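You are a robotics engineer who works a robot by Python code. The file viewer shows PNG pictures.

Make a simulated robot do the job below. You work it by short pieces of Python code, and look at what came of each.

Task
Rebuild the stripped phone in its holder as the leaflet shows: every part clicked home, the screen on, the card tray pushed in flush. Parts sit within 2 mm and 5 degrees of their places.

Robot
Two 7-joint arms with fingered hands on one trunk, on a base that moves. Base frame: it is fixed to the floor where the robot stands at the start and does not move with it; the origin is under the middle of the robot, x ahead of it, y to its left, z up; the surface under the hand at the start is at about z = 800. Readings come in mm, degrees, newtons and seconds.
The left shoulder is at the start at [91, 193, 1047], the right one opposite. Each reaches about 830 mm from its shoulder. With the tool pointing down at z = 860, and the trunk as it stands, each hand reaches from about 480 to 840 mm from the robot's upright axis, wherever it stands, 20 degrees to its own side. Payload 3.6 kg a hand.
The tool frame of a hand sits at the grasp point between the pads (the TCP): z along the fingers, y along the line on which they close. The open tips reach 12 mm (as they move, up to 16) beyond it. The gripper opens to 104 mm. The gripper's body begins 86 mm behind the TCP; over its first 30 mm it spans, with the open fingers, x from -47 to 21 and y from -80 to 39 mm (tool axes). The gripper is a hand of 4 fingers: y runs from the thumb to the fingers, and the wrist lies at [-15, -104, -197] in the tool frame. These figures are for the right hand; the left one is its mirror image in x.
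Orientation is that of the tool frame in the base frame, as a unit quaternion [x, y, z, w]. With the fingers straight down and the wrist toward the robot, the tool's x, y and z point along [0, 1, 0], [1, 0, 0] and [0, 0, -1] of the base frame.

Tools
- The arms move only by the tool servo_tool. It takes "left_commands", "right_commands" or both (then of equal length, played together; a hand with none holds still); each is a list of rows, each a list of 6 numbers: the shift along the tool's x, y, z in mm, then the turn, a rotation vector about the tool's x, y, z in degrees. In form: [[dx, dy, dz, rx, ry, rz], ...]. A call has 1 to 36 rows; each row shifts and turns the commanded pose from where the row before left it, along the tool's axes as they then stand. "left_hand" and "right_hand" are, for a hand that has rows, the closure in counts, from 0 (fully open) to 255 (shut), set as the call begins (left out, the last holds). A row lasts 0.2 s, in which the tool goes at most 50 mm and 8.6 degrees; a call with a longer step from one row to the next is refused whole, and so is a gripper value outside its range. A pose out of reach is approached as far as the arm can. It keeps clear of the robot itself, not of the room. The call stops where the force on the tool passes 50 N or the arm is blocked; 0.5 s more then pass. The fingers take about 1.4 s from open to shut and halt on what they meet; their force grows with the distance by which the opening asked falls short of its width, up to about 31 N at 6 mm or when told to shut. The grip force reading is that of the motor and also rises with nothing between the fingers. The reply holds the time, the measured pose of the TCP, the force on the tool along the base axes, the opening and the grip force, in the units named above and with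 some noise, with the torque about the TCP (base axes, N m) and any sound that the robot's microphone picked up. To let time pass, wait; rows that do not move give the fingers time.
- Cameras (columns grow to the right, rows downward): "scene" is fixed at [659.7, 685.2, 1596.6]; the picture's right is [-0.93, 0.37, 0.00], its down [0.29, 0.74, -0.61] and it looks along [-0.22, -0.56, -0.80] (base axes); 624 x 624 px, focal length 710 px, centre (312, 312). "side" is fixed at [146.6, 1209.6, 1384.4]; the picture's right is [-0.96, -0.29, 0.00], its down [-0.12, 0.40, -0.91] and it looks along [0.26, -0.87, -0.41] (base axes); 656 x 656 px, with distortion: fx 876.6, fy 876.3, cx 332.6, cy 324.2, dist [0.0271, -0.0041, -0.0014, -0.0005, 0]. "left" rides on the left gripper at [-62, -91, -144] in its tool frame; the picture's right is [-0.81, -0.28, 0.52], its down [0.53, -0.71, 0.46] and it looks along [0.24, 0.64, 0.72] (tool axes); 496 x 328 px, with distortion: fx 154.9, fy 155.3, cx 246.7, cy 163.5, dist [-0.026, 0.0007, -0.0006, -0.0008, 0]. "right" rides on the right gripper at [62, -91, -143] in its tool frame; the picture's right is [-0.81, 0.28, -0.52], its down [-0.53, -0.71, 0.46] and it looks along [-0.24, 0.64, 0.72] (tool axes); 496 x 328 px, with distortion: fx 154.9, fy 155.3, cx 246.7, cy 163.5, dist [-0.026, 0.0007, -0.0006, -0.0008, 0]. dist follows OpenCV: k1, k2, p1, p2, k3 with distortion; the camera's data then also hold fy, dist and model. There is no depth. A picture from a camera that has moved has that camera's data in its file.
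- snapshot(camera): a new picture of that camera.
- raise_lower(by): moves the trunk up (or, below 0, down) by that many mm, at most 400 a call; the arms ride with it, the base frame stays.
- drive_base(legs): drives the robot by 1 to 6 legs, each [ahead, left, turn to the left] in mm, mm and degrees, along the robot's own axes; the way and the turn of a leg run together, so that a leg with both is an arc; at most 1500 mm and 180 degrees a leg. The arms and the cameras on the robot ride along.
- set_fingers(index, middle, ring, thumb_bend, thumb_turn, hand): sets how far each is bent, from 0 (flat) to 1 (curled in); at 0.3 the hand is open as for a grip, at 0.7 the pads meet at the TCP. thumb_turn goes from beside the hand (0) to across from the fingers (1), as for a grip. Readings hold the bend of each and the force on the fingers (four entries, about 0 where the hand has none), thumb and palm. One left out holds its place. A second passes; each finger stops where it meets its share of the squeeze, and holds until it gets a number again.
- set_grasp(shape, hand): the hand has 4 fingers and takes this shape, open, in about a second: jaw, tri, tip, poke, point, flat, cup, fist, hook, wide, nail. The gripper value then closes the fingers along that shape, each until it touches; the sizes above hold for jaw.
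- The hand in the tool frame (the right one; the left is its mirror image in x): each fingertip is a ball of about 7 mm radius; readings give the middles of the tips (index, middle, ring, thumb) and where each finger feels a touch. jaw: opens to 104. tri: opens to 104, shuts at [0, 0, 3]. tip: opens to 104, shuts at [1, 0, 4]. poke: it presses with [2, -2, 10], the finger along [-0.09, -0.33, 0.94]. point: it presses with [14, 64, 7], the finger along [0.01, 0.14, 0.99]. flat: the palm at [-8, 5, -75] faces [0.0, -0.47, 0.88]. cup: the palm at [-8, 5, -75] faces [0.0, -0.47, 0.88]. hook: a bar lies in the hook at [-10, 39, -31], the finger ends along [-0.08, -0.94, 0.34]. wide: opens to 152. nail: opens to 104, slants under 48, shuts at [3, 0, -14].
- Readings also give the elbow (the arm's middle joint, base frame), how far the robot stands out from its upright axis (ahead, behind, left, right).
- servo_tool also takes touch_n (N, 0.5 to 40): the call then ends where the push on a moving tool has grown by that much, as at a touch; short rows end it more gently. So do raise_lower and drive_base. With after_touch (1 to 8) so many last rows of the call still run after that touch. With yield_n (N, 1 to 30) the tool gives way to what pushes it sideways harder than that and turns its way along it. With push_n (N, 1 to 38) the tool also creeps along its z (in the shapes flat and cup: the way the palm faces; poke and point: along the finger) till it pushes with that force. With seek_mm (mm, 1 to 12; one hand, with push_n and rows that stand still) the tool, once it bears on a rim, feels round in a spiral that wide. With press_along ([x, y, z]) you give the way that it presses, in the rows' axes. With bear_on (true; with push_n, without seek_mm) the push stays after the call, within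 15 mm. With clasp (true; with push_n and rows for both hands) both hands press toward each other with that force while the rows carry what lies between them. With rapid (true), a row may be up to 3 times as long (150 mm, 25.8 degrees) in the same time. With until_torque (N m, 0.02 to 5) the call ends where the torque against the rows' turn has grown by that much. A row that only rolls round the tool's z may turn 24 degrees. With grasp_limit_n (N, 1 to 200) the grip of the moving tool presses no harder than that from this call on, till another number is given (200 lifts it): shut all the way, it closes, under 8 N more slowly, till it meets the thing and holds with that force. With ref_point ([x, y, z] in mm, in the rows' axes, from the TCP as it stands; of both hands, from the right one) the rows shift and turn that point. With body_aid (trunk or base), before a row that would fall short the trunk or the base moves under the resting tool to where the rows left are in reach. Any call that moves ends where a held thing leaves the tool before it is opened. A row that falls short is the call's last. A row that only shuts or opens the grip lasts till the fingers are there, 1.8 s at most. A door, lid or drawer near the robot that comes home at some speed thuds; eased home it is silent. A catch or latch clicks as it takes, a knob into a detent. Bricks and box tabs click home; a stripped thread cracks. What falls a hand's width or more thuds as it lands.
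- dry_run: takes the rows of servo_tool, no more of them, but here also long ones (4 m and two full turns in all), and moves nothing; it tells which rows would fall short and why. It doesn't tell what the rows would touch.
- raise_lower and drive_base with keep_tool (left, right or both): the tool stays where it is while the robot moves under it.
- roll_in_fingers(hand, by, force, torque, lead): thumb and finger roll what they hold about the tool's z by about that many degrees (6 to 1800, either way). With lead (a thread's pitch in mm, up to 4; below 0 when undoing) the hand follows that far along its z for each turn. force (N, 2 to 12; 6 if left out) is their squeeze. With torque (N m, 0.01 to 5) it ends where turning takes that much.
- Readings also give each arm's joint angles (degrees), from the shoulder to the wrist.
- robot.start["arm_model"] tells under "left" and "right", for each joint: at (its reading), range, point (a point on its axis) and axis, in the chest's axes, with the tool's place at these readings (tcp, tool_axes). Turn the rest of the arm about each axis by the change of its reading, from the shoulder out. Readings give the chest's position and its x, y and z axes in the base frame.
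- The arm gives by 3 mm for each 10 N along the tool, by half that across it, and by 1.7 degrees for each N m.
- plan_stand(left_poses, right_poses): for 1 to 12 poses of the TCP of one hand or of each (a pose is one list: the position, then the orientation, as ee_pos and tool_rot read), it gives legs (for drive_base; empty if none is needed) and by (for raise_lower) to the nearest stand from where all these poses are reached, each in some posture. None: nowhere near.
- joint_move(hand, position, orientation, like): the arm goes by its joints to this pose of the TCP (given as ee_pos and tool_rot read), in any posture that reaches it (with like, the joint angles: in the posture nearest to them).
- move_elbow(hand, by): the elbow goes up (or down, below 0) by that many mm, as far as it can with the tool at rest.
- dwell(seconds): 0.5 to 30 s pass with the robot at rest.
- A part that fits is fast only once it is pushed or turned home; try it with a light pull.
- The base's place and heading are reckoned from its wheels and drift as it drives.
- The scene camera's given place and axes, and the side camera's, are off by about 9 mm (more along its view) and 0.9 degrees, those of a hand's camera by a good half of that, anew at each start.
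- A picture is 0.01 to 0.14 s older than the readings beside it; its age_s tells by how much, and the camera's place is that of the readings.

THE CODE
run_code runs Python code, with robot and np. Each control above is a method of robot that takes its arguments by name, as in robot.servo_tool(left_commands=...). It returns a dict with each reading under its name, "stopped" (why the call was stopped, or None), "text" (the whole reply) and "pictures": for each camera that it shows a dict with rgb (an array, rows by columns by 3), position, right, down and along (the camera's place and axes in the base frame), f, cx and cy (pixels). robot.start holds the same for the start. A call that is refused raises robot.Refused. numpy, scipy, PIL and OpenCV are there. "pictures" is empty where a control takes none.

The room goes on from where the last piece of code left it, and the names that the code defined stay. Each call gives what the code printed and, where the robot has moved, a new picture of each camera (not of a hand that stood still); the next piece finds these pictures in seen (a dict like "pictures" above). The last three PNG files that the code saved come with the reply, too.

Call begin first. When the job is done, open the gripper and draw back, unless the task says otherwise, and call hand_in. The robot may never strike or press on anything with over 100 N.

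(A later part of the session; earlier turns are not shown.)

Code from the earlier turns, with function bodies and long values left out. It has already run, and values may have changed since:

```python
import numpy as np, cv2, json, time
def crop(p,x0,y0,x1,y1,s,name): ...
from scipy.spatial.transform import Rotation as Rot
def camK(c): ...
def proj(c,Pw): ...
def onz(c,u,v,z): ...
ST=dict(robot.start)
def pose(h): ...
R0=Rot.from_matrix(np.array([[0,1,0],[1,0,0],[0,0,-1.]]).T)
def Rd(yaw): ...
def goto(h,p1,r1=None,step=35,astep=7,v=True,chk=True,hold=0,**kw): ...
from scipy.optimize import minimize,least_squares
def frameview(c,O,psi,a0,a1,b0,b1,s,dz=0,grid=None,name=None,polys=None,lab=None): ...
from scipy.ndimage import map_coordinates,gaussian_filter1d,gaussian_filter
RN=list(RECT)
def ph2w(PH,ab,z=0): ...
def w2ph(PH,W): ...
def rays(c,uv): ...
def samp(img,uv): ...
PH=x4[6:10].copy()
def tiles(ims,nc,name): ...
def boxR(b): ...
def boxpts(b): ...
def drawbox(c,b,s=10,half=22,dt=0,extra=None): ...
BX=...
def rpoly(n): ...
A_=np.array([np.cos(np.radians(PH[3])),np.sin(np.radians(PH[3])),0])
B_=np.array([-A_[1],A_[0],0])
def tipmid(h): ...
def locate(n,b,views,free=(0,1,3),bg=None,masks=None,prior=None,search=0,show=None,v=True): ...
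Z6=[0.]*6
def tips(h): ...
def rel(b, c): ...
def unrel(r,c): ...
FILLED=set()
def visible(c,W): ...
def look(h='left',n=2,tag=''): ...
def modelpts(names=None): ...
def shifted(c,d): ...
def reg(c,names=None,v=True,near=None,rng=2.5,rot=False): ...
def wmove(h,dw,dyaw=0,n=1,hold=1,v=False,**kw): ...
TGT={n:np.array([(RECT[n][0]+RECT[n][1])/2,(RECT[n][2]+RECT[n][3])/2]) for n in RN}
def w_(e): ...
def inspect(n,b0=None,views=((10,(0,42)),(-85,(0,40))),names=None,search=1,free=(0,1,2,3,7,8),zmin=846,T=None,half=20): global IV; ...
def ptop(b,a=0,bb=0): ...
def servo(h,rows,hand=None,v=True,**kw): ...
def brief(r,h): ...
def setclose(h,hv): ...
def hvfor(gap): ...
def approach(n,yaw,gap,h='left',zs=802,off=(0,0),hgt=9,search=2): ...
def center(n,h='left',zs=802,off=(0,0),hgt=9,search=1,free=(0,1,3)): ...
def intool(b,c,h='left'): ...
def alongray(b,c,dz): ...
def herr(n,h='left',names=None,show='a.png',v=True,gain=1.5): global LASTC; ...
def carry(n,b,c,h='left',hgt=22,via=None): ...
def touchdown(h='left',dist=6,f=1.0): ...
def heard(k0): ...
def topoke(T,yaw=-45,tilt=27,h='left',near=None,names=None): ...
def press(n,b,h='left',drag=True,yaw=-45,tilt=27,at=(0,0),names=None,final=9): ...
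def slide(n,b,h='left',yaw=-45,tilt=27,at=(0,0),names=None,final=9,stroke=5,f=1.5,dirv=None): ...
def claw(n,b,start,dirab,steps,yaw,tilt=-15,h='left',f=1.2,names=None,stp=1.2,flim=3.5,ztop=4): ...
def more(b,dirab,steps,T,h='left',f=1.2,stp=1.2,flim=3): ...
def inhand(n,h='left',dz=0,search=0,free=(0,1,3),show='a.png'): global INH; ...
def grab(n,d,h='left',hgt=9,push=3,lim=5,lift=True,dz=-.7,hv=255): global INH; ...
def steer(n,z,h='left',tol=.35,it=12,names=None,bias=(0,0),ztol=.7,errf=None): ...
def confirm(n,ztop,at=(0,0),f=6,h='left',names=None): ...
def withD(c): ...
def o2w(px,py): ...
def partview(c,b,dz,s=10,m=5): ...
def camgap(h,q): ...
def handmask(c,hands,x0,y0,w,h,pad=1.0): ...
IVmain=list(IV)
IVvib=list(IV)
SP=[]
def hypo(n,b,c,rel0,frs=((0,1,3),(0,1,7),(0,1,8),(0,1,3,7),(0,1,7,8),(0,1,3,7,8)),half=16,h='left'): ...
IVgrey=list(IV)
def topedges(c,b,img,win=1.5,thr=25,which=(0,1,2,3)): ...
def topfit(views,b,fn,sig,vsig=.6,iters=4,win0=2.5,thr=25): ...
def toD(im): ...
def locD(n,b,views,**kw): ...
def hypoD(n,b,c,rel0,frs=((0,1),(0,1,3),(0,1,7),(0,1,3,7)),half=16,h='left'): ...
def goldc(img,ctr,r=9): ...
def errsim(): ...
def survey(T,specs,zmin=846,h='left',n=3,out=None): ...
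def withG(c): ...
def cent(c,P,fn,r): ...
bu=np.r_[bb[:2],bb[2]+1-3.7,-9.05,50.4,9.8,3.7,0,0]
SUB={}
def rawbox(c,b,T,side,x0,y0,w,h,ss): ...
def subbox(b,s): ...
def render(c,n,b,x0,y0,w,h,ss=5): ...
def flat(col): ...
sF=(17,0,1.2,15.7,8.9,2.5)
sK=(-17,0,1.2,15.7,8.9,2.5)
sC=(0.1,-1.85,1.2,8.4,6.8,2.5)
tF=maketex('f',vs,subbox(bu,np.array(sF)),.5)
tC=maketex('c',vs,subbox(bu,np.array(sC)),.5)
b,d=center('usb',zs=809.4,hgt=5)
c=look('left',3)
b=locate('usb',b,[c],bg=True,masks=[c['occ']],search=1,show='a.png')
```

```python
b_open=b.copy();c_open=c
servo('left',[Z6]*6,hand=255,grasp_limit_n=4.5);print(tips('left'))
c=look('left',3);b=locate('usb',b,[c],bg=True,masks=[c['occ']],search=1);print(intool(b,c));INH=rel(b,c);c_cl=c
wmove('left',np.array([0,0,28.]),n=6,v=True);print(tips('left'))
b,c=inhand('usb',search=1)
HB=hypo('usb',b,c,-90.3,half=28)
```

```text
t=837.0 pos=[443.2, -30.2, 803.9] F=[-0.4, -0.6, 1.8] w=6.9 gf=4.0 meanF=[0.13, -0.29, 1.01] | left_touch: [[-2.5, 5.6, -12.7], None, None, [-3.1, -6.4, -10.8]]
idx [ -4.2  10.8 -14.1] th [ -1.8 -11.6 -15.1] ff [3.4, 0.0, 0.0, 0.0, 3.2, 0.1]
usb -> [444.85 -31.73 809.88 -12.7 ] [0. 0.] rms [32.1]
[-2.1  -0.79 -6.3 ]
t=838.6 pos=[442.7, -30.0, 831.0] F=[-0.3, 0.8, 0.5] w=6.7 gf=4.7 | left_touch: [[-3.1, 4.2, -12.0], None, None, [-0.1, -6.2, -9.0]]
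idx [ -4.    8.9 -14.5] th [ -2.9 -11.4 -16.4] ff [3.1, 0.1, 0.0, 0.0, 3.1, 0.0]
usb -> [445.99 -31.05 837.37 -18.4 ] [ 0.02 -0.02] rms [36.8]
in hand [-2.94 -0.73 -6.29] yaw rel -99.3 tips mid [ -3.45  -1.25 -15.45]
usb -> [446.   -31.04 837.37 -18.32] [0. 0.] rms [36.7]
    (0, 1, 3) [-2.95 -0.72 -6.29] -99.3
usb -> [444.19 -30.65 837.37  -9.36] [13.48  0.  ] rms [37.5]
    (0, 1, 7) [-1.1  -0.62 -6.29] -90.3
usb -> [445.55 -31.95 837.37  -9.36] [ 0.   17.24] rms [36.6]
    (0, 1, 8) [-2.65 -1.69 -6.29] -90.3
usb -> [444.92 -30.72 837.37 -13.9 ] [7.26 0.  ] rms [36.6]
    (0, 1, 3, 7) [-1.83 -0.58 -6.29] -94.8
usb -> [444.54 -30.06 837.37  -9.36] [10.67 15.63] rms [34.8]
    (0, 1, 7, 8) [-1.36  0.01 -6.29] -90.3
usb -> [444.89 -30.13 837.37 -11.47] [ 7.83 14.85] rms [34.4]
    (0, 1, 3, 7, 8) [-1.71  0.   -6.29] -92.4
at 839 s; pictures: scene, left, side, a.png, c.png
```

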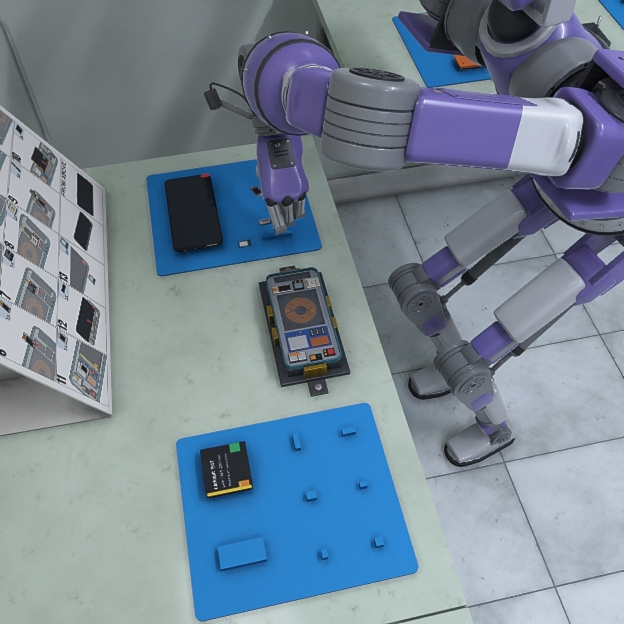

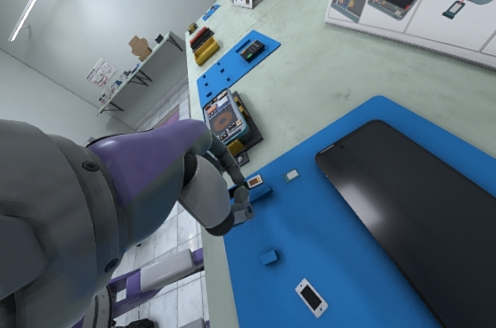

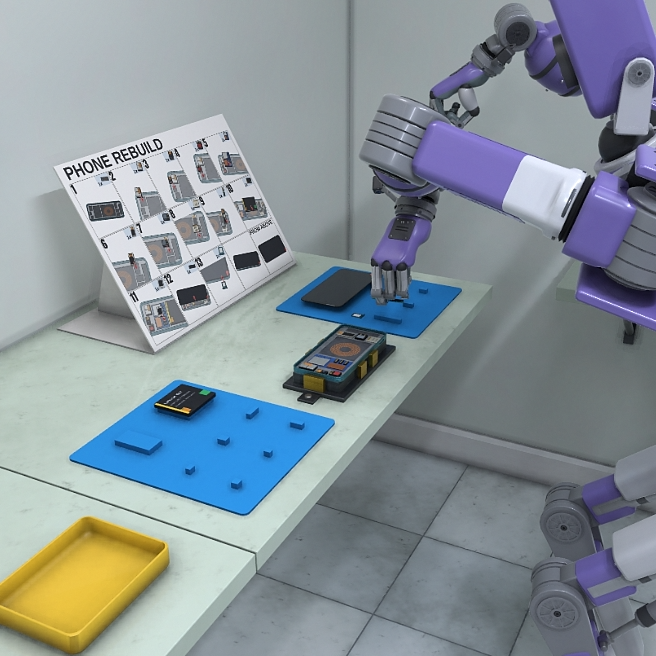

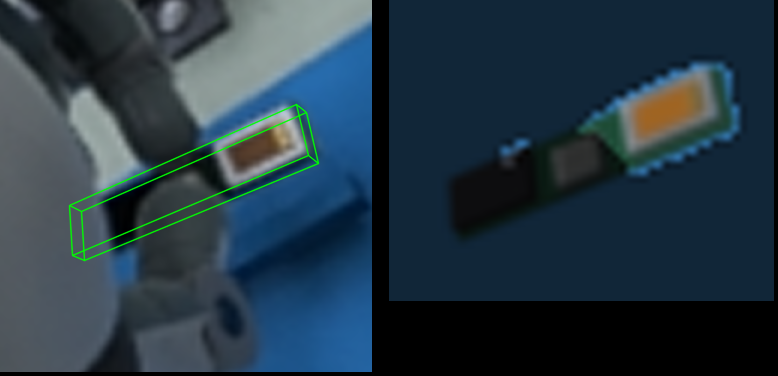

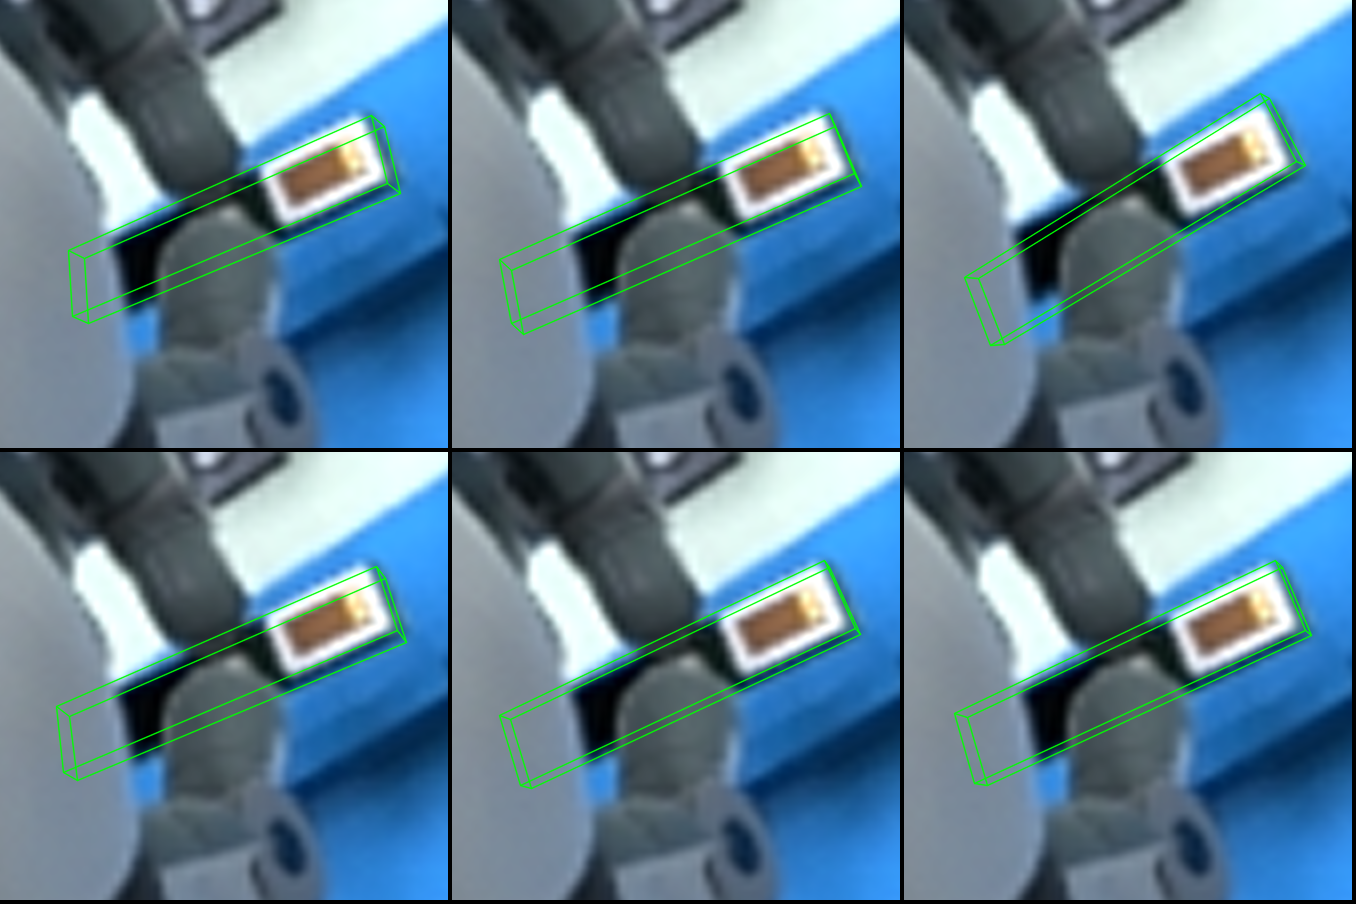

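```python
INH=rel(HB[5],c)
p=pose('left')[0];goto('left',[p[0],p[1],875],v=False,step=15)
goto('left',[470,150,875],Rd(81),step=20,v=False)
goto('left',[518,346,870],Rd(81),step=20,v=False)
goto('left',[518,346,812],Rd(81),step=12,v=False,hold=1);print(tips('left'))
c=look('left',3);ims=[drawbox(c,unrel(INH,c),8,30)]
wmove('left',np.array([0,0,-7.]),n=3);touchdown('left',12,1.5)
c=look('left',3);ims+=[drawbox(c,unrel(INH,c),8,30)];tiles(ims,2,'a.png');print(c['tcp'])
```

```text
idx [ -4.    8.9 -14.5] th [ -2.9 -11.4 -16.4] ff [3.0, 0.0, 0.1, 0.0, 3.2, 0.1]
t=850.1 pos=[518.6, 347.9, 797.3] F=[0.3, 0.2, 1.0] w=6.8 gf=4.8 STOP: stopped in row 14 (left hand): the force on the tool changed by as much as was asked; the commanded pose now l | left_touch: [[-3.3, 3.4, -11.5], None, None, [-0.8, -6.5, -9.1]]
idx [ -4.    8.9 -14.5] th [ -2.9 -11.4 -16.4] ff [3.7, 0.0, 0.0, 0.0, 4.2, 0.1]
[519.62 347.46 796.77]
at 850 s; pictures: scene, left, side, a.png
```

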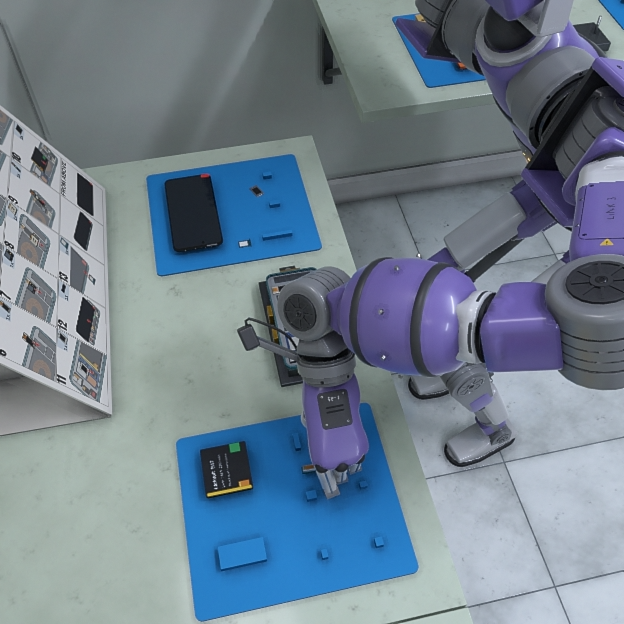

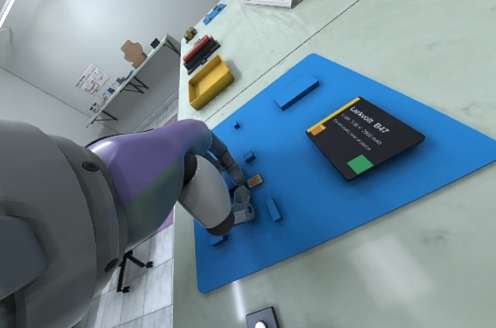

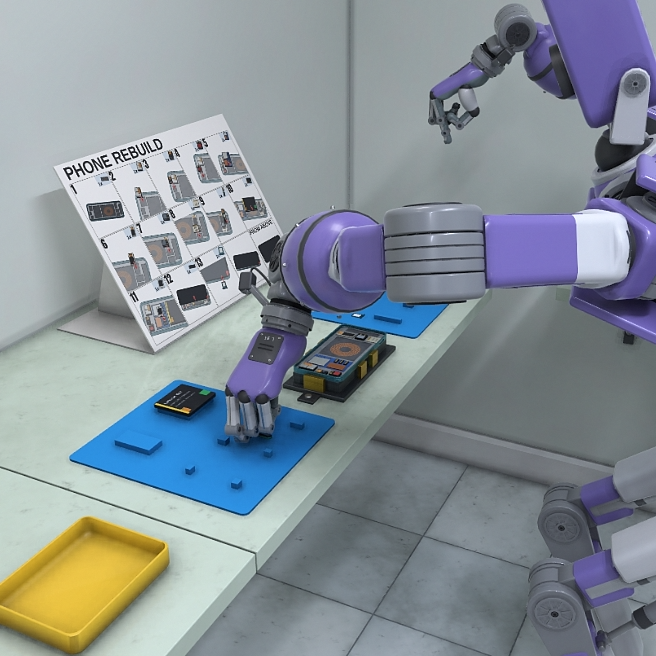

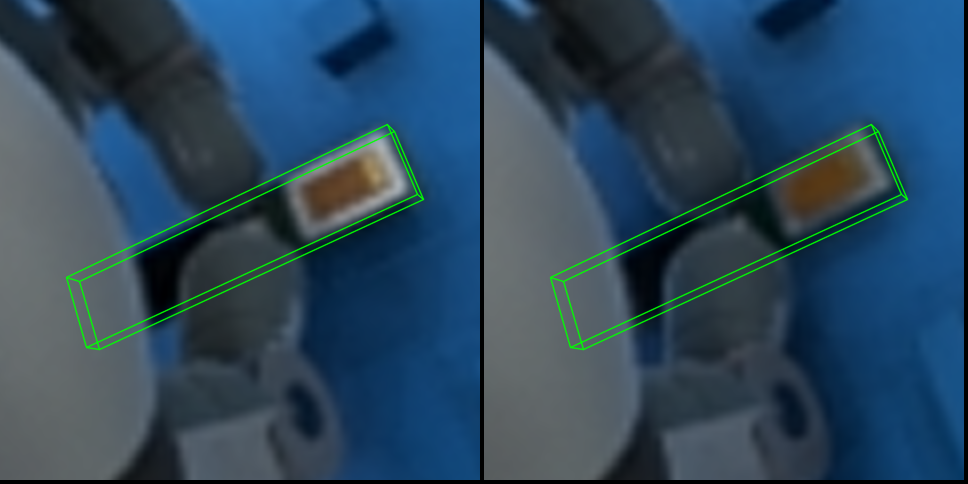

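```python
servo('left',[Z6]*3,hand=hvfor(21));wmove('left',np.array([0,0,9.]),n=2)
b=unrel(INH,c);b[2]=802;b[7:]=0;BX['usb']=b
b,d=center('usb',hgt=9,search=3);BX['usb']=b.copy()
hy=(pose('left')[1]*R0.inv()).as_euler('ZYX',degrees=True)[0];print(hy,b[3]-hy)
wmove('left',np.array([d[0],d[1],0]),dyaw=b[3]+90-hy,n=2)
b,d=center('usb',hgt=9,search=1);BX['usb']=b.copy()
b,c=grab('usb',d,lim=4.5)
HB=hypo('usb',b,c,-90.3,half=28)
```

```text
t=851.6 pos=[518.7, 347.9, 796.9] F=[0.6, -0.3, -0.1] w=13.7 gf=0.1 meanF=[-0.06, 0.26, 0.44]
usb -> [522.37 345.27 802.   -12.72] [0. 0.] rms [15.7]
moved since survey [ 1.1  -1.93] -1.3 hand off by [-0.65 -0.03  0.8 ] idx [ -2.7  14.1 -13.4] th [ -3.3 -15.4 -14.8] ff [0.1, 0.1, 0.0, 0.0, 0.0, 0.0]
80.9394114015699 -93.66135387482196
usb -> [522.4  346.34 802.   -12.26] [0. 0.] rms [16.2]
moved since survey [0.03 1.06] 0.5 hand off by [ 0.35  0.34 -0.73] idx [ -2.7  14.1 -13.4] th [ -3.3 -15.4 -14.8] ff [0.0, 0.0, 0.1, 0.0, 0.0, 0.0]
t=856.3 pos=[520.5, 346.1, 796.0] F=[2.1, -1.2, 2.6] w=14.0 gf=0.0 meanF=[0.36, 0.42, 2.6] | left_touch: [[-6.0, 15.9, -6.5], None, None, None]
idx [ -2.7  14.1 -13.4] th [ -3.3 -15.4 -14.8] ff [2.4, 0.0, 0.0, 0.0, 0.0, 0.0]
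usb -> [522.83 345.98 802.   -13.53] [0. 0.] rms [16.0]
part in tool [-2.09 -0.03 -6.44]
t=858.1 pos=[520.2, 346.2, 796.0] F=[0.3, 0.3, 1.9] w=8.1 gf=4.5 meanF=[0.16, 0.44, 2.43] | left_touch: [[-3.3, 7.8, -7.7], None, None, [-2.1, -6.9, -10.5]]
idx [ -2.7   9.4 -13.4] th [ -1.7 -12.2 -16.2] ff [5.3, 0.1, 0.0, 0.0, 3.2, 0.0]
usb -> [522.65 344.38 802.   -14.17] [0. 0.] rms [16.9]
part in tool [-2.62 -1.58 -6.43]
t=859.3 pos=[519.3, 346.1, 822.3] F=[0.8, 0.0, -0.4] w=7.4 gf=4.3 | left_touch: [[-1.5, 5.2, -8.5], None, None, [-1.0, -6.2, -10.2]]
idx [ -2.7   9.4 -13.4] th [ -1.7 -12.2 -16.2] ff [2.6, 0.1, 0.1, 0.1, 2.5, 0.0]
usb -> [522.27 345.09 827.33 -14.68] [ 0.02 -0.01] rms [17.9]
in hand [-2.39 -1.45 -5.74] yaw rel -92.1 tips mid [ -2.2  -1.4 -14.8]
usb -> [522.32 345.16 827.33 -14.88] [0. 0.] rms [17.8]
    (0, 1, 3) [-2.42 -1.37 -5.74] -92.3
usb -> [521.89 345.43 827.33 -12.93] [3.86 0.  ] rms [17.7]
    (0, 1, 7) [-1.94 -1.2  -5.74] -90.3
usb -> [522.3  344.98 827.33 -12.93] [0.  4.5] rms [17.9]
    (0, 1, 8) [-2.45 -1.55 -5.74] -90.3
usb -> [521.5  345.46 827.33 -10.55] [7.09 0.  ] rms [17.6]
    (0, 1, 3, 7) [-1.56 -1.26 -5.74] -87.9
usb -> [522.   345.49 827.33 -12.93] [3.2  3.51] rms [17.5]
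    (0, 1, 7, 8) [-2.04 -1.12 -5.74] -90.3
usb -> [521.41 345.63 827.33  -9.2 ] [8.25 4.62] rms [17.4]
    (0, 1, 3, 7, 8) [-1.43 -1.11 -5.74] -86.6
at 859 s; pictures: scene, left, side, a.png, c.png
```

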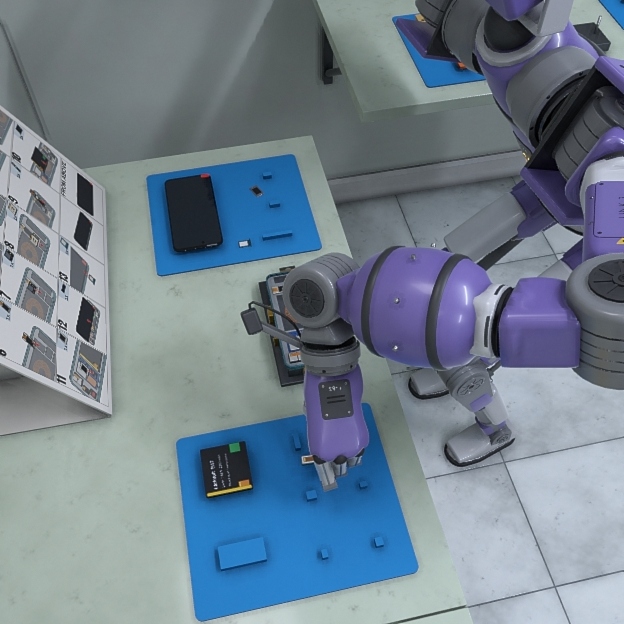

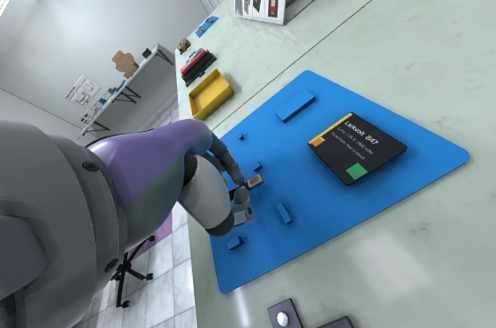

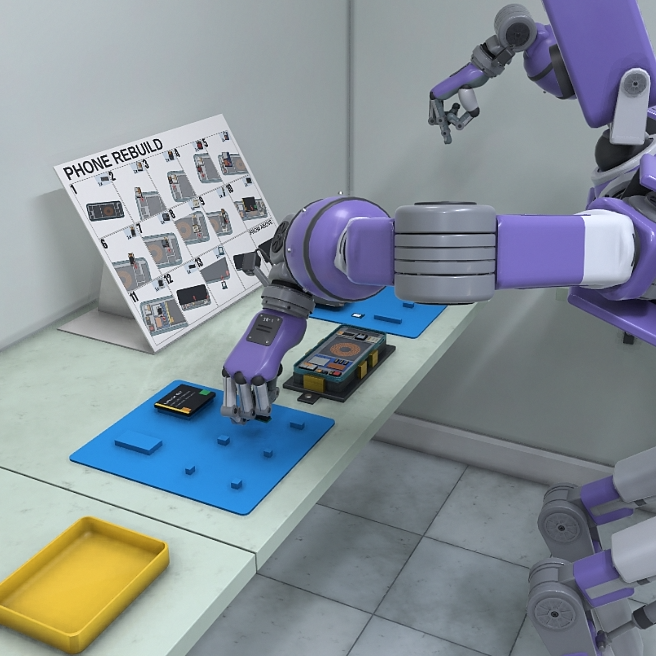

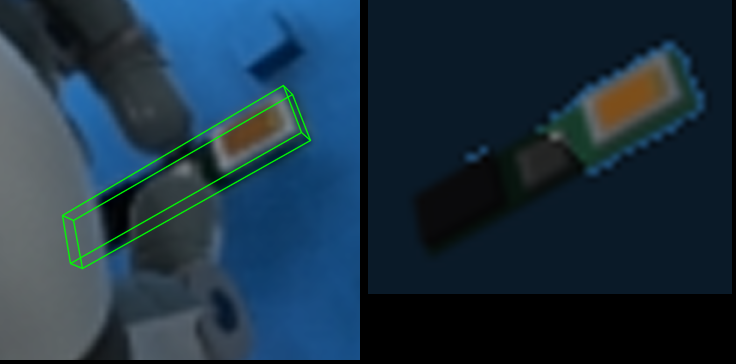

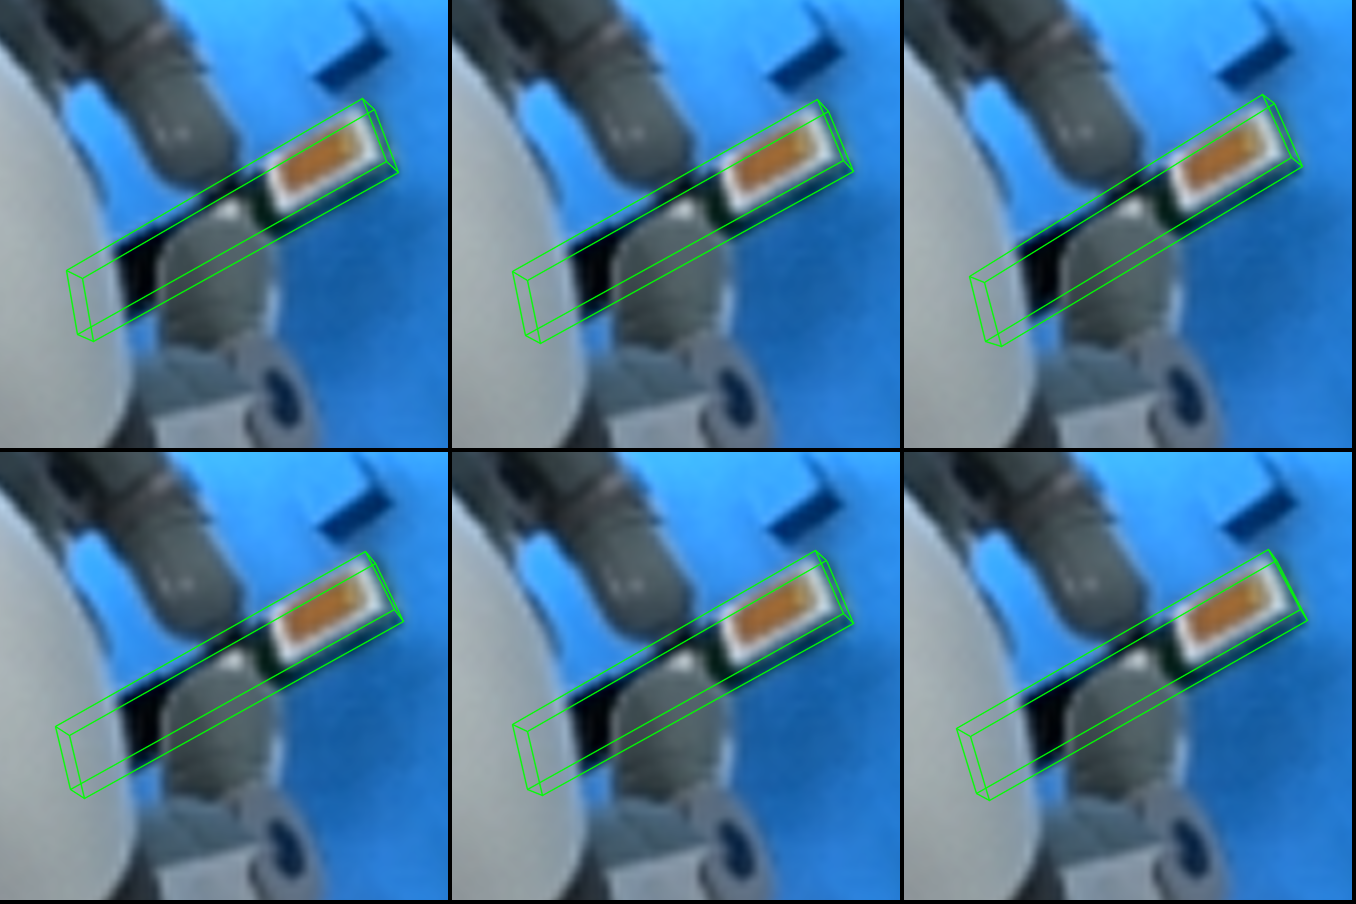

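```python
c=look('left',6);hy=(pose('left')[1]*R0.inv()).as_euler('ZYX',degrees=True)[0]
SUB['usb0']=list(SUB['usb'])
def setusb(g,k,f):
    SUB['usb']=[((0,0,0,51.3,10.5,1.2),flat(np.array((24,68,48))*g),np.array((12,40,30))*g),(sK,flat(np.array((31,32,37))*k),np.array((14,14,17))*k),(sC,tC*f,(25,30,30)),(sF,tF*f,np.array((35,55,50))*g)]
for g,k,f in [(1,1,1),(.45,.4,.9),(.3,.3,.9)]:
    setusb(g,k,f)
    b1=locate('usb',HB[0],[c],bg=True,masks=[c['occ']],show='a.png');b2=locate('usb',b_open,[c_open],bg=True,masks=[c_open['occ']],show='b.png')
    print('   rel',round(b1[3]-hy,2),intool(b1,c),' pedestal bias',round(b2[3]+9.05,2))
```

```text
usb -> [522.34 345.16 827.33 -14.96] [0. 0.] rms [17.9]
usb -> [445.41 -31.58 809.88 -10.21] [0. 0.] rms [20.8]
   rel -92.33 [-2.45 -1.36 -5.74]  pedestal bias -1.16
usb -> [522.25 345.16 827.33 -15.02] [0. 0.] rms [17.6]
usb -> [445.32 -31.54 809.88 -10.51] [0. 0.] rms [19.7]
   rel -92.39 [-2.35 -1.39 -5.74]  pedestal bias -1.46
usb -> [522.24 345.19 827.33 -15.21] [0. 0.] rms [17.8]
usb -> [445.29 -31.55 809.88 -10.5 ] [0. 0.] rms [19.7]
   rel -92.58 [-2.34 -1.35 -5.74]  pedestal bias -1.45
at 859 s; pictures: a.png, b.png
```

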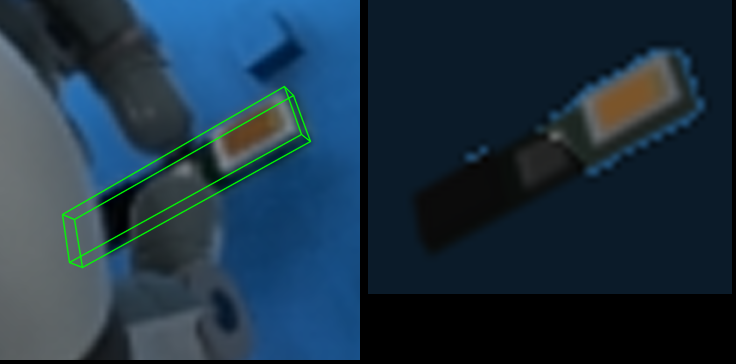

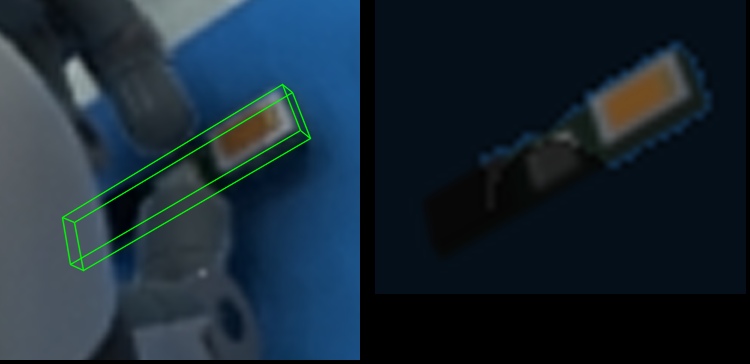

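```python
setusb(.45,.4,.9);b1=locate('usb',HB[0],[c],bg=True,masks=[c['occ']])
def edgeoff(c,b,a,bb,z,sg,ch=2,win=3):
    ts=np.linspace(-win,win,41);P=np.stack([np.full(41,a),bb+sg*ts,np.full(41,z)],1);uv=proj(c,boxR(b).apply(P)+b[:3]);p=samp(c['rgbf'][...,ch],uv)
    lo,hi=p[:12].min(),p[-12:].max();j=np.argmax(np.gradient(p));mid=(lo+hi)/2;k=np.where(p>mid)[0];k=k[k>0][0]
    return round(sg*np.interp(mid,p[k-1:k+1],ts[k-1:k+1]),2),int(lo),int(hi)
for a in (-20,-18,-16,-14,-12,-10): print(a,'+b edge',edgeoff(c,b1,a,4.45,3.7,1),'-b edge',edgeoff(c,b1,a,-5.25,0,-1))
for a in (10,14,18,22): print(a,'-b edge',edgeoff(c,b1,a,-5.25,0,-1,win=2.2))
cc=dict(c);cc['rgb']=np.clip(c['rgbf']*1.8,0,255).astype(np.uint8)
tiles([drawbox(cc,subbox(b1,np.array(SUB['usb'][0][0],float)),20,24,extra=[subbox(b1,np.array(s,float)) for s in (sK,sF)]),drawbox(cc,b1*[1,1,1,1,1e-3,1e-3,1e-3,1,1],20,24)],2,'a.png')
```

```text
usb -> [522.25 345.16 827.33 -15.02] [0. 0.] rms [17.6]
-20 +b edge (np.float64(-0.52), 110, 117) -b edge (np.float64(-0.01), 93, 123)
-18 +b edge (np.float64(0.59), 105, 137) -b edge (np.float64(0.09), 21, 126)
-16 +b edge (np.float64(0.23), 26, 142) -b edge (np.float64(0.17), 8, 123)
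-14 +b edge (np.float64(0.01), 8, 146) -b edge (np.float64(1.29), 28, 71)
-12 +b edge (np.float64(-0.04), 9, 149) -b edge (np.float64(3.0), 51, 45)
-10 +b edge (np.float64(-0.1), 12, 146) -b edge (np.float64(3.0), 48, 44)
10 -b edge (np.float64(-0.12), 47, 104)
14 -b edge (np.float64(-0.28), 62, 107)
18 -b edge (np.float64(-0.38), 52, 101)
22 -b edge (np.float64(-0.28), 62, 106)
at 859 s; pictures: a.png
```

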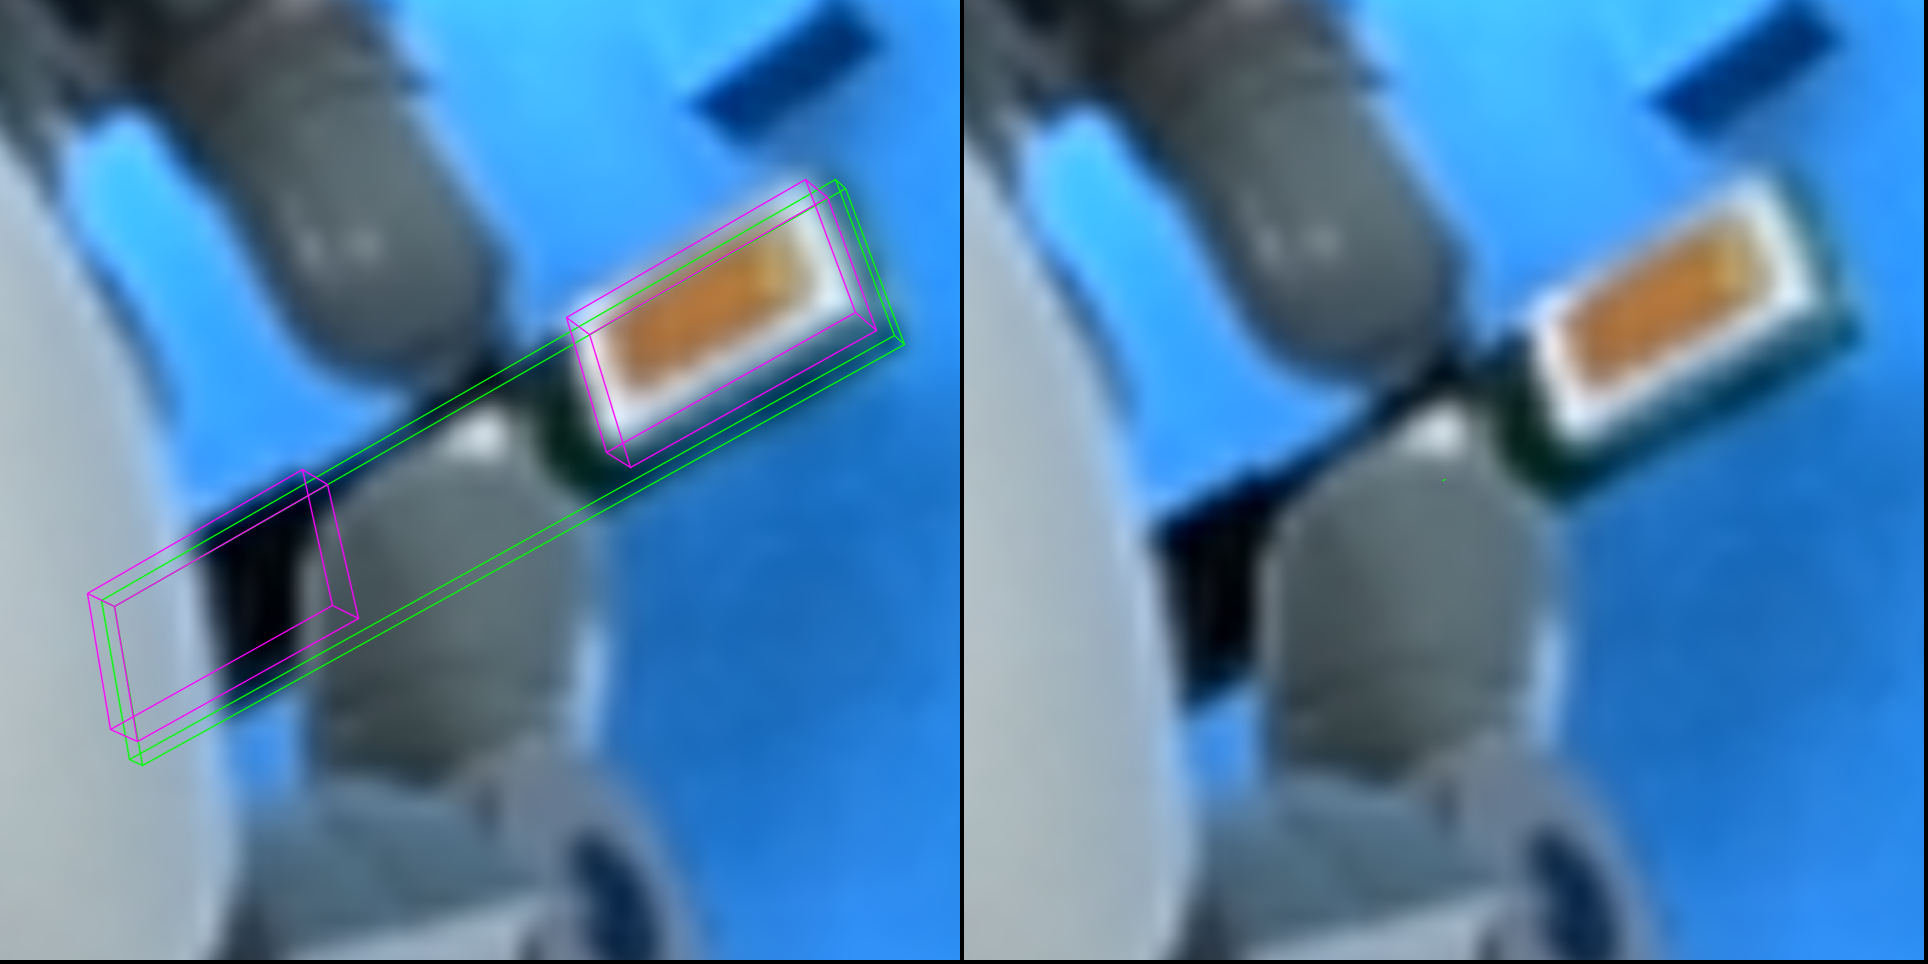

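```python
b=alongray(b1,c,-.2);b[3]+=.2;INH=rel(b,c);c_in=c;print(intool(b,c))
carry('usb',b,c,hgt=16)
e,ey,b=steer('usb',7.5,it=3,bias=(0,.3))
touchdown('left',6,1.0)
e,ey,b=herr('usb',gain=1.6);print(reg(look(),near=TGT['usb'])['tcp'])
```

```text
[-2.26 -1.25 -5.54]
to [455.24  71.12 836.85] [83.18  0.1  -0.13]
t=864.0 pos=[457.3, 71.0, 839.8] F=[-0.3, 0.5, 0.2] w=6.9 gf=4.7 | left_touch: [[-1.7, 4.0, -9.8], None, None, [-0.7, -7.6, -10.7]]
idx [ -4.2   8.5 -14.6] th [ -3.6 -13.3 -14.5] ff [3.1, 0.0, 0.1, 0.0, 2.9, 0.0]
steer [[1.4, -1.7, 12.2], [-0.4, 0.8, 0.3], [0.7, -0.8, 0.2], [0.8, 0.6, 0.1]] final [0.75 0.88 7.56] -0.19
t=869.0 pos=[455.2, 74.2, 823.9] F=[0.2, 0.8, 0.7] w=7.0 gf=4.6 STOP: stopped in row 7 (left hand): the force on the tool changed by as much as was asked; the commanded pose now li | left_touch: [[-0.4, 4.5, -8.7], None, None, [-1.4, -8.2, -9.1]]
idx [ -4.2   8.5 -14.6] th [ -3.5 -13.1 -15.7] ff [3.1, 0.1, 0.1, 0.0, 3.7, 0.1]
usb err a,b,z [0.14 0.13 4.53] yaw -0.18 tilt [-0.14 -0.21]
reg n 89 of 103 shift [ 0.65 -1.86  1.49] med 0.06
[456.24  72.24 824.6 ]
at 869 s; pictures: scene, left, side, a.png
```

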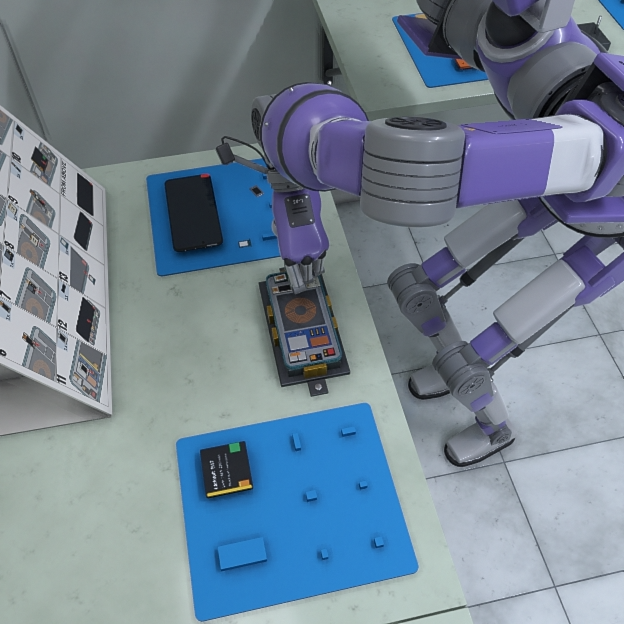

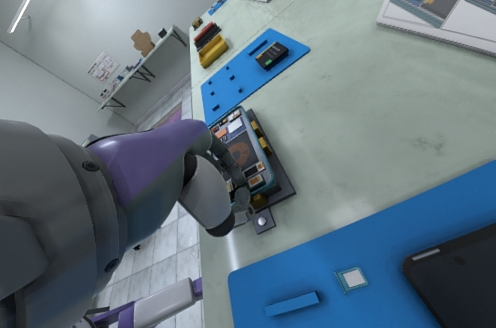

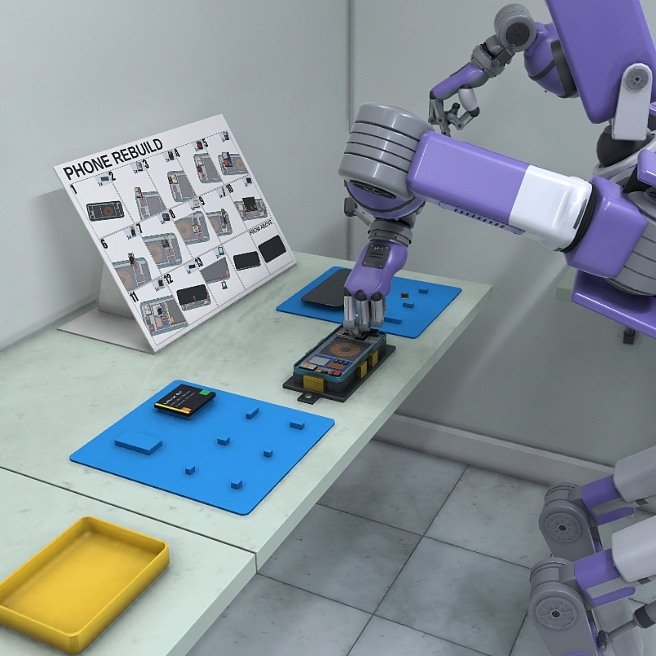

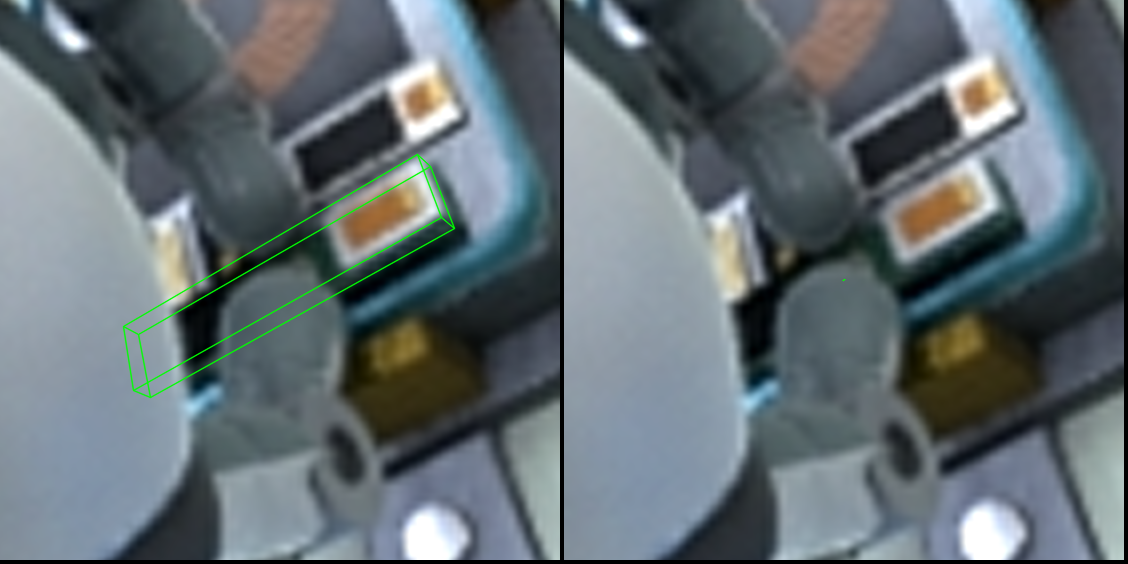

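```python
FE={}
def featpts(r,z,step=1.5,skip=()):
    B=[];N=[];E=[]
    for e in range(4):
        if e in skip: continue
        lo,hi=(r[2],r[3]) if e<2 else (r[0],r[1])
        for t in np.arange(lo+1.5,hi-1.4,step):
            B.append([r[e],t,z] if e<2 else [t,r[e],z]);N.append(np.array([1,0,0] if e<2 else [0,1,0])*(1 if e%2 else -1));E.append(e)
    return np.array(B,float),np.array(N,float),np.array(E)
def P2W(P): return ph2w(PH,P[...,:2],P[...,2])
def profs(c,B,N,win):
    ts=np.linspace(-win,win,21);uv=np.nan_to_num(proj(c,P2W(B[:,None]+ts[None,:,None]*N[:,None])),nan=-50)
    return uv,np.stack([samp(c['rgbf'][...,k],uv) for k in range(3)],-1)
def findedges(c,B,N,col,win,thr=12):
    uv,pr=profs(c,B,N,win);out=[]
    for i in range(len(B)):
        p=pr[i]@col[i]
        if np.isnan(p).any(): continue
        d=np.gradient(p);j=np.argmax(d)
        if j<2 or j>18 or p[j:].max()-p[:j].min()<thr: continue
        f=j+.5*(d[j-1]-d[j+1])/(d[j-1]-2*d[j]+d[j+1])
        out.append((i,np.interp(f,np.arange(21),uv[i,:,0]),np.interp(f,np.arange(21),uv[i,:,1]),np.linalg.norm(uv[i,-1]-uv[i,0])/2/win))
    return np.array(out).reshape(-1,4)
def hitz(c,uv,z,dt=0,rv=None):
    K,d,R,t=camK(c);w=rays(c,uv)@R
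    if rv is not None: w=w@Rot.from_rotvec(np.radians(rv)).as_matrix().T
    tt=t+dt;return w2ph(PH,tt+w*((PH[2]+z-tt[2])/w[:,2])[:,None])
def addfeat(name,r,z,views,col,skip=(),zs=1.0):
    r=np.array(r,float);col=np.array(col,float);col/=np.linalg.norm(col);z0=z
    for it in range(3):
        B,N,E=featpts(r,z,skip=skip);obs=[]
        for c in views:
            ok=np.where(visible(c,P2W(B)))[0]
            if len(ok)<4: continue
            e=findedges(c,B[ok],N[ok],np.tile(col,(len(ok),1)),1.6 if it==0 else 1.1)
            if len(e): obs.append((c,E[ok][e[:,0].astype(int)],e))
        def res(y): return np.concatenate([(lambda P:np.where(k<2,P[:,0],P[:,1])-y[k])(hitz(c,e[:,1:3],y[4]))*np.minimum(e[:,3],1.5) for c,k,e in obs]+[[(y[4]-z0)*.3/zs],(y[:4]-r)*.01])
        o=least_squares(res,np.r_[r,z],loss='soft_l1',f_scale=.2);r,z=o.x[:4],o.x[4]
    print(name,r,round(z,2),'med',np.median(np.abs(o.fun)).round(2),len(o.fun));FE[name]=(r,z,col,skip)
REFV=IVmain+IVvib+IVgrey+list(IV)+SP
addfeat('m_or',[-26.2,-2,51.8,65],0.5,REFV,[-1,0,1])
addfeat('m_sh',[2,26.8,44.8,64.8],1.2,REFV,[-1,-1,0])
addfeat('v_bk',[5.9,23.4,-44.8,-35],2.2,IVvib+IVgrey+list(IV)+SP,[1,1,1])
addfeat('g_gy',[-11.4,0,-44.5,-35.2],2.8,IVgrey+list(IV),[-1,-1,-1])
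addfeat('s_go',[-19.5,-17.3,-48,-35.8],1.4,list(IV),[-1,0,1],skip=(2,3))
def reg2(c,near=None,excl=(),box=None,v=False,rot=False,pockets=None):
    Bs=[];Ns=[];Cs=[]
    B,N,M=modelpts(pockets) if any((n not in FILLED) and (not pockets or n in pockets) for n in RN) else (np.zeros((0,2)),np.zeros((0,2)),0)
    Bs.append(np.c_[B,np.zeros(len(B))]);Ns.append(np.c_[N,np.zeros(len(B))]);Cs.append(np.ones((len(B),3))/3**.5)
    for n,(r,z,col,skip) in FE.items():
        if n in excl: continue
        B,N,E=featpts(r,z,skip=skip);Bs.append(B);Ns.append(N);Cs.append(np.tile(col,(len(B),1)))
    B,N,C=map(np.vstack,(Bs,Ns,Cs));ok=visible(c,P2W(B))
    if box is not None:
        q=proj(c,boxpts(box));hull=cv2.convexHull(q.astype(np.float32));uv=np.nan_to_num(proj(c,P2W(B)))
        ok&=np.array([cv2.pointPolygonTest(hull,(float(a),float(b_)),True)<-3 for a,b_ in uv])
    B,N,C=B[ok],N[ok],C[ok];off=np.zeros(2);ds=np.arange(-2.5,2.51,.25)
    def sm(P): uv=np.nan_to_num(proj(c,P2W(P)));return np.stack([map_coordinates(c['rgbf'][...,k],[uv[:,1],uv[:,0]],order=1,mode='nearest') for k in range(3)],-1)
    for a in range(2):
        s=N[:,a]!=0;e_=np.eye(3)[a]
        off[a]=ds[np.argmax([np.clip(((sm(B[s]+e_*d+N[s]*.7)-sm(B[s]+e_*d-N[s]*.7))*C[s]).sum(1),-60,60).sum() for d in ds])]
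    tot=-(A_*off[0]+B_*off[1]);cc=shifted(c,tot)
    for it in range(3):
        e=findedges(cc,B,N,C,1.7 if it==0 else 1.3,20);i=e[:,0].astype(int)
        wt=np.minimum(e[:,3],1.5)*(1 if near is None else 1/np.sqrt(1+(np.linalg.norm(B[i,:2]-near,axis=1)/45)**2))
        def res(y): return np.r_[((hitz(cc,e[:,1:3],B[i,2],y[:3],y[3:])-B[i])*N[i]).sum(1)*wt,(tot+y[:3])*.25,y[3:]*(3 if rot else 300)]
        o=least_squares(res,np.zeros(6),loss='soft_l1',f_scale=.2);y=o.x;cc=shifted(cc,y[:3]);tot=tot+y[:3]
        for kk in('right','down','along'): cc[kk]=Rot.from_rotvec(np.radians(y[3:])).apply(cc[kk])
    if v: print('reg2 n',len(e),'of',len(B),'shift',tot,'med',np.median(np.abs(o.fun)).round(2))
    return cc
c0=look('left',4)
for kw in [dict(),dict(rot=True),dict(pockets=['batt']),dict(pockets=['none'])]:
    c=reg2(c0,near=TGT['usb'],box=unrel(INH,c0),v=True,**kw);b=unrel(INH,c);print(kw,w2ph(PH,b[:3])-np.r_[TGT['usb'],0],round(b[3]-PH[3],2))
```

```text
m_or [-25.92  -2.    50.74  63.86] 1.38 med 0.11 401
m_sh [ 1.92 26.37 43.95 63.71] 1.7 med 0.1 429
v_bk [  6.01  23.3  -44.76 -35.05] 2.1 med 0.06 305
g_gy [-11.1    0.01 -44.41 -35.43] 2.79 med 0.06 115
s_go [-19.7  -17.16 -48.   -35.8 ] 1.41 med 0.05 47
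reg2 n 165 of 178 shift [ 0.6  -1.03  0.6 ] med 0.07
{} [-0.05  1.    3.6 ] -0.18
reg2 n 164 of 178 shift [ 0.41 -1.    1.64] med 0.06
{'rot': True} [0.02 0.58 4.25] -0.25
reg2 n 154 of 167 shift [ 0.49  0.37 -0.57] med 0.05
{'pockets': ['batt']} [-0.38  2.36  2.43] -0.18
reg2 n 81 of 94 shift [ 0.45  0.64 -0.81] med 0.04
{'pockets': ['none']} [-0.46  2.62  2.19] -0.18
at 869 s; pictures: none, as the robot has not moved
```

```python
def orc(c,P,r=9): return cent(c,P,lambda Q:np.clip(Q[...,0]-Q[...,2]-25,0,40),r)
c=reg2(c0,near=TGT['usb'],box=unrel(INH,c0),rot=True);b=unrel(INH,c);Po=ptop(b,17,0)
cm=dict(c);cm['rgbf']=c_in['rgbf'];g0=orc(cm,Po,6);g1=orc(c,Po,6);print(g0,g1,w2ph(PH,onz(c,*g1,Po[2]))-w2ph(PH,onz(c,*g0,Po[2])))
for dz in (-1,0,1):
    b2=alongray(b,c,dz);print(w2ph(PH,b2[:3])-np.r_[TGT['usb'],0])
tiles([frameview(c,PH[:3],PH[3],-10,40,-72,-25,14,dz=dz,polys=[rpoly('usb')],grid=5) for dz in (0,4.2)],2,'a.png')
```

```text
[253.76 180.17] [254.47 180.12] [ 0.77 -0.39  0.  ]
[-0.45  1.23  3.25]
[0.02 0.58 4.25]
[ 0.49 -0.07  5.25]
at 869 s; pictures: a.png
```

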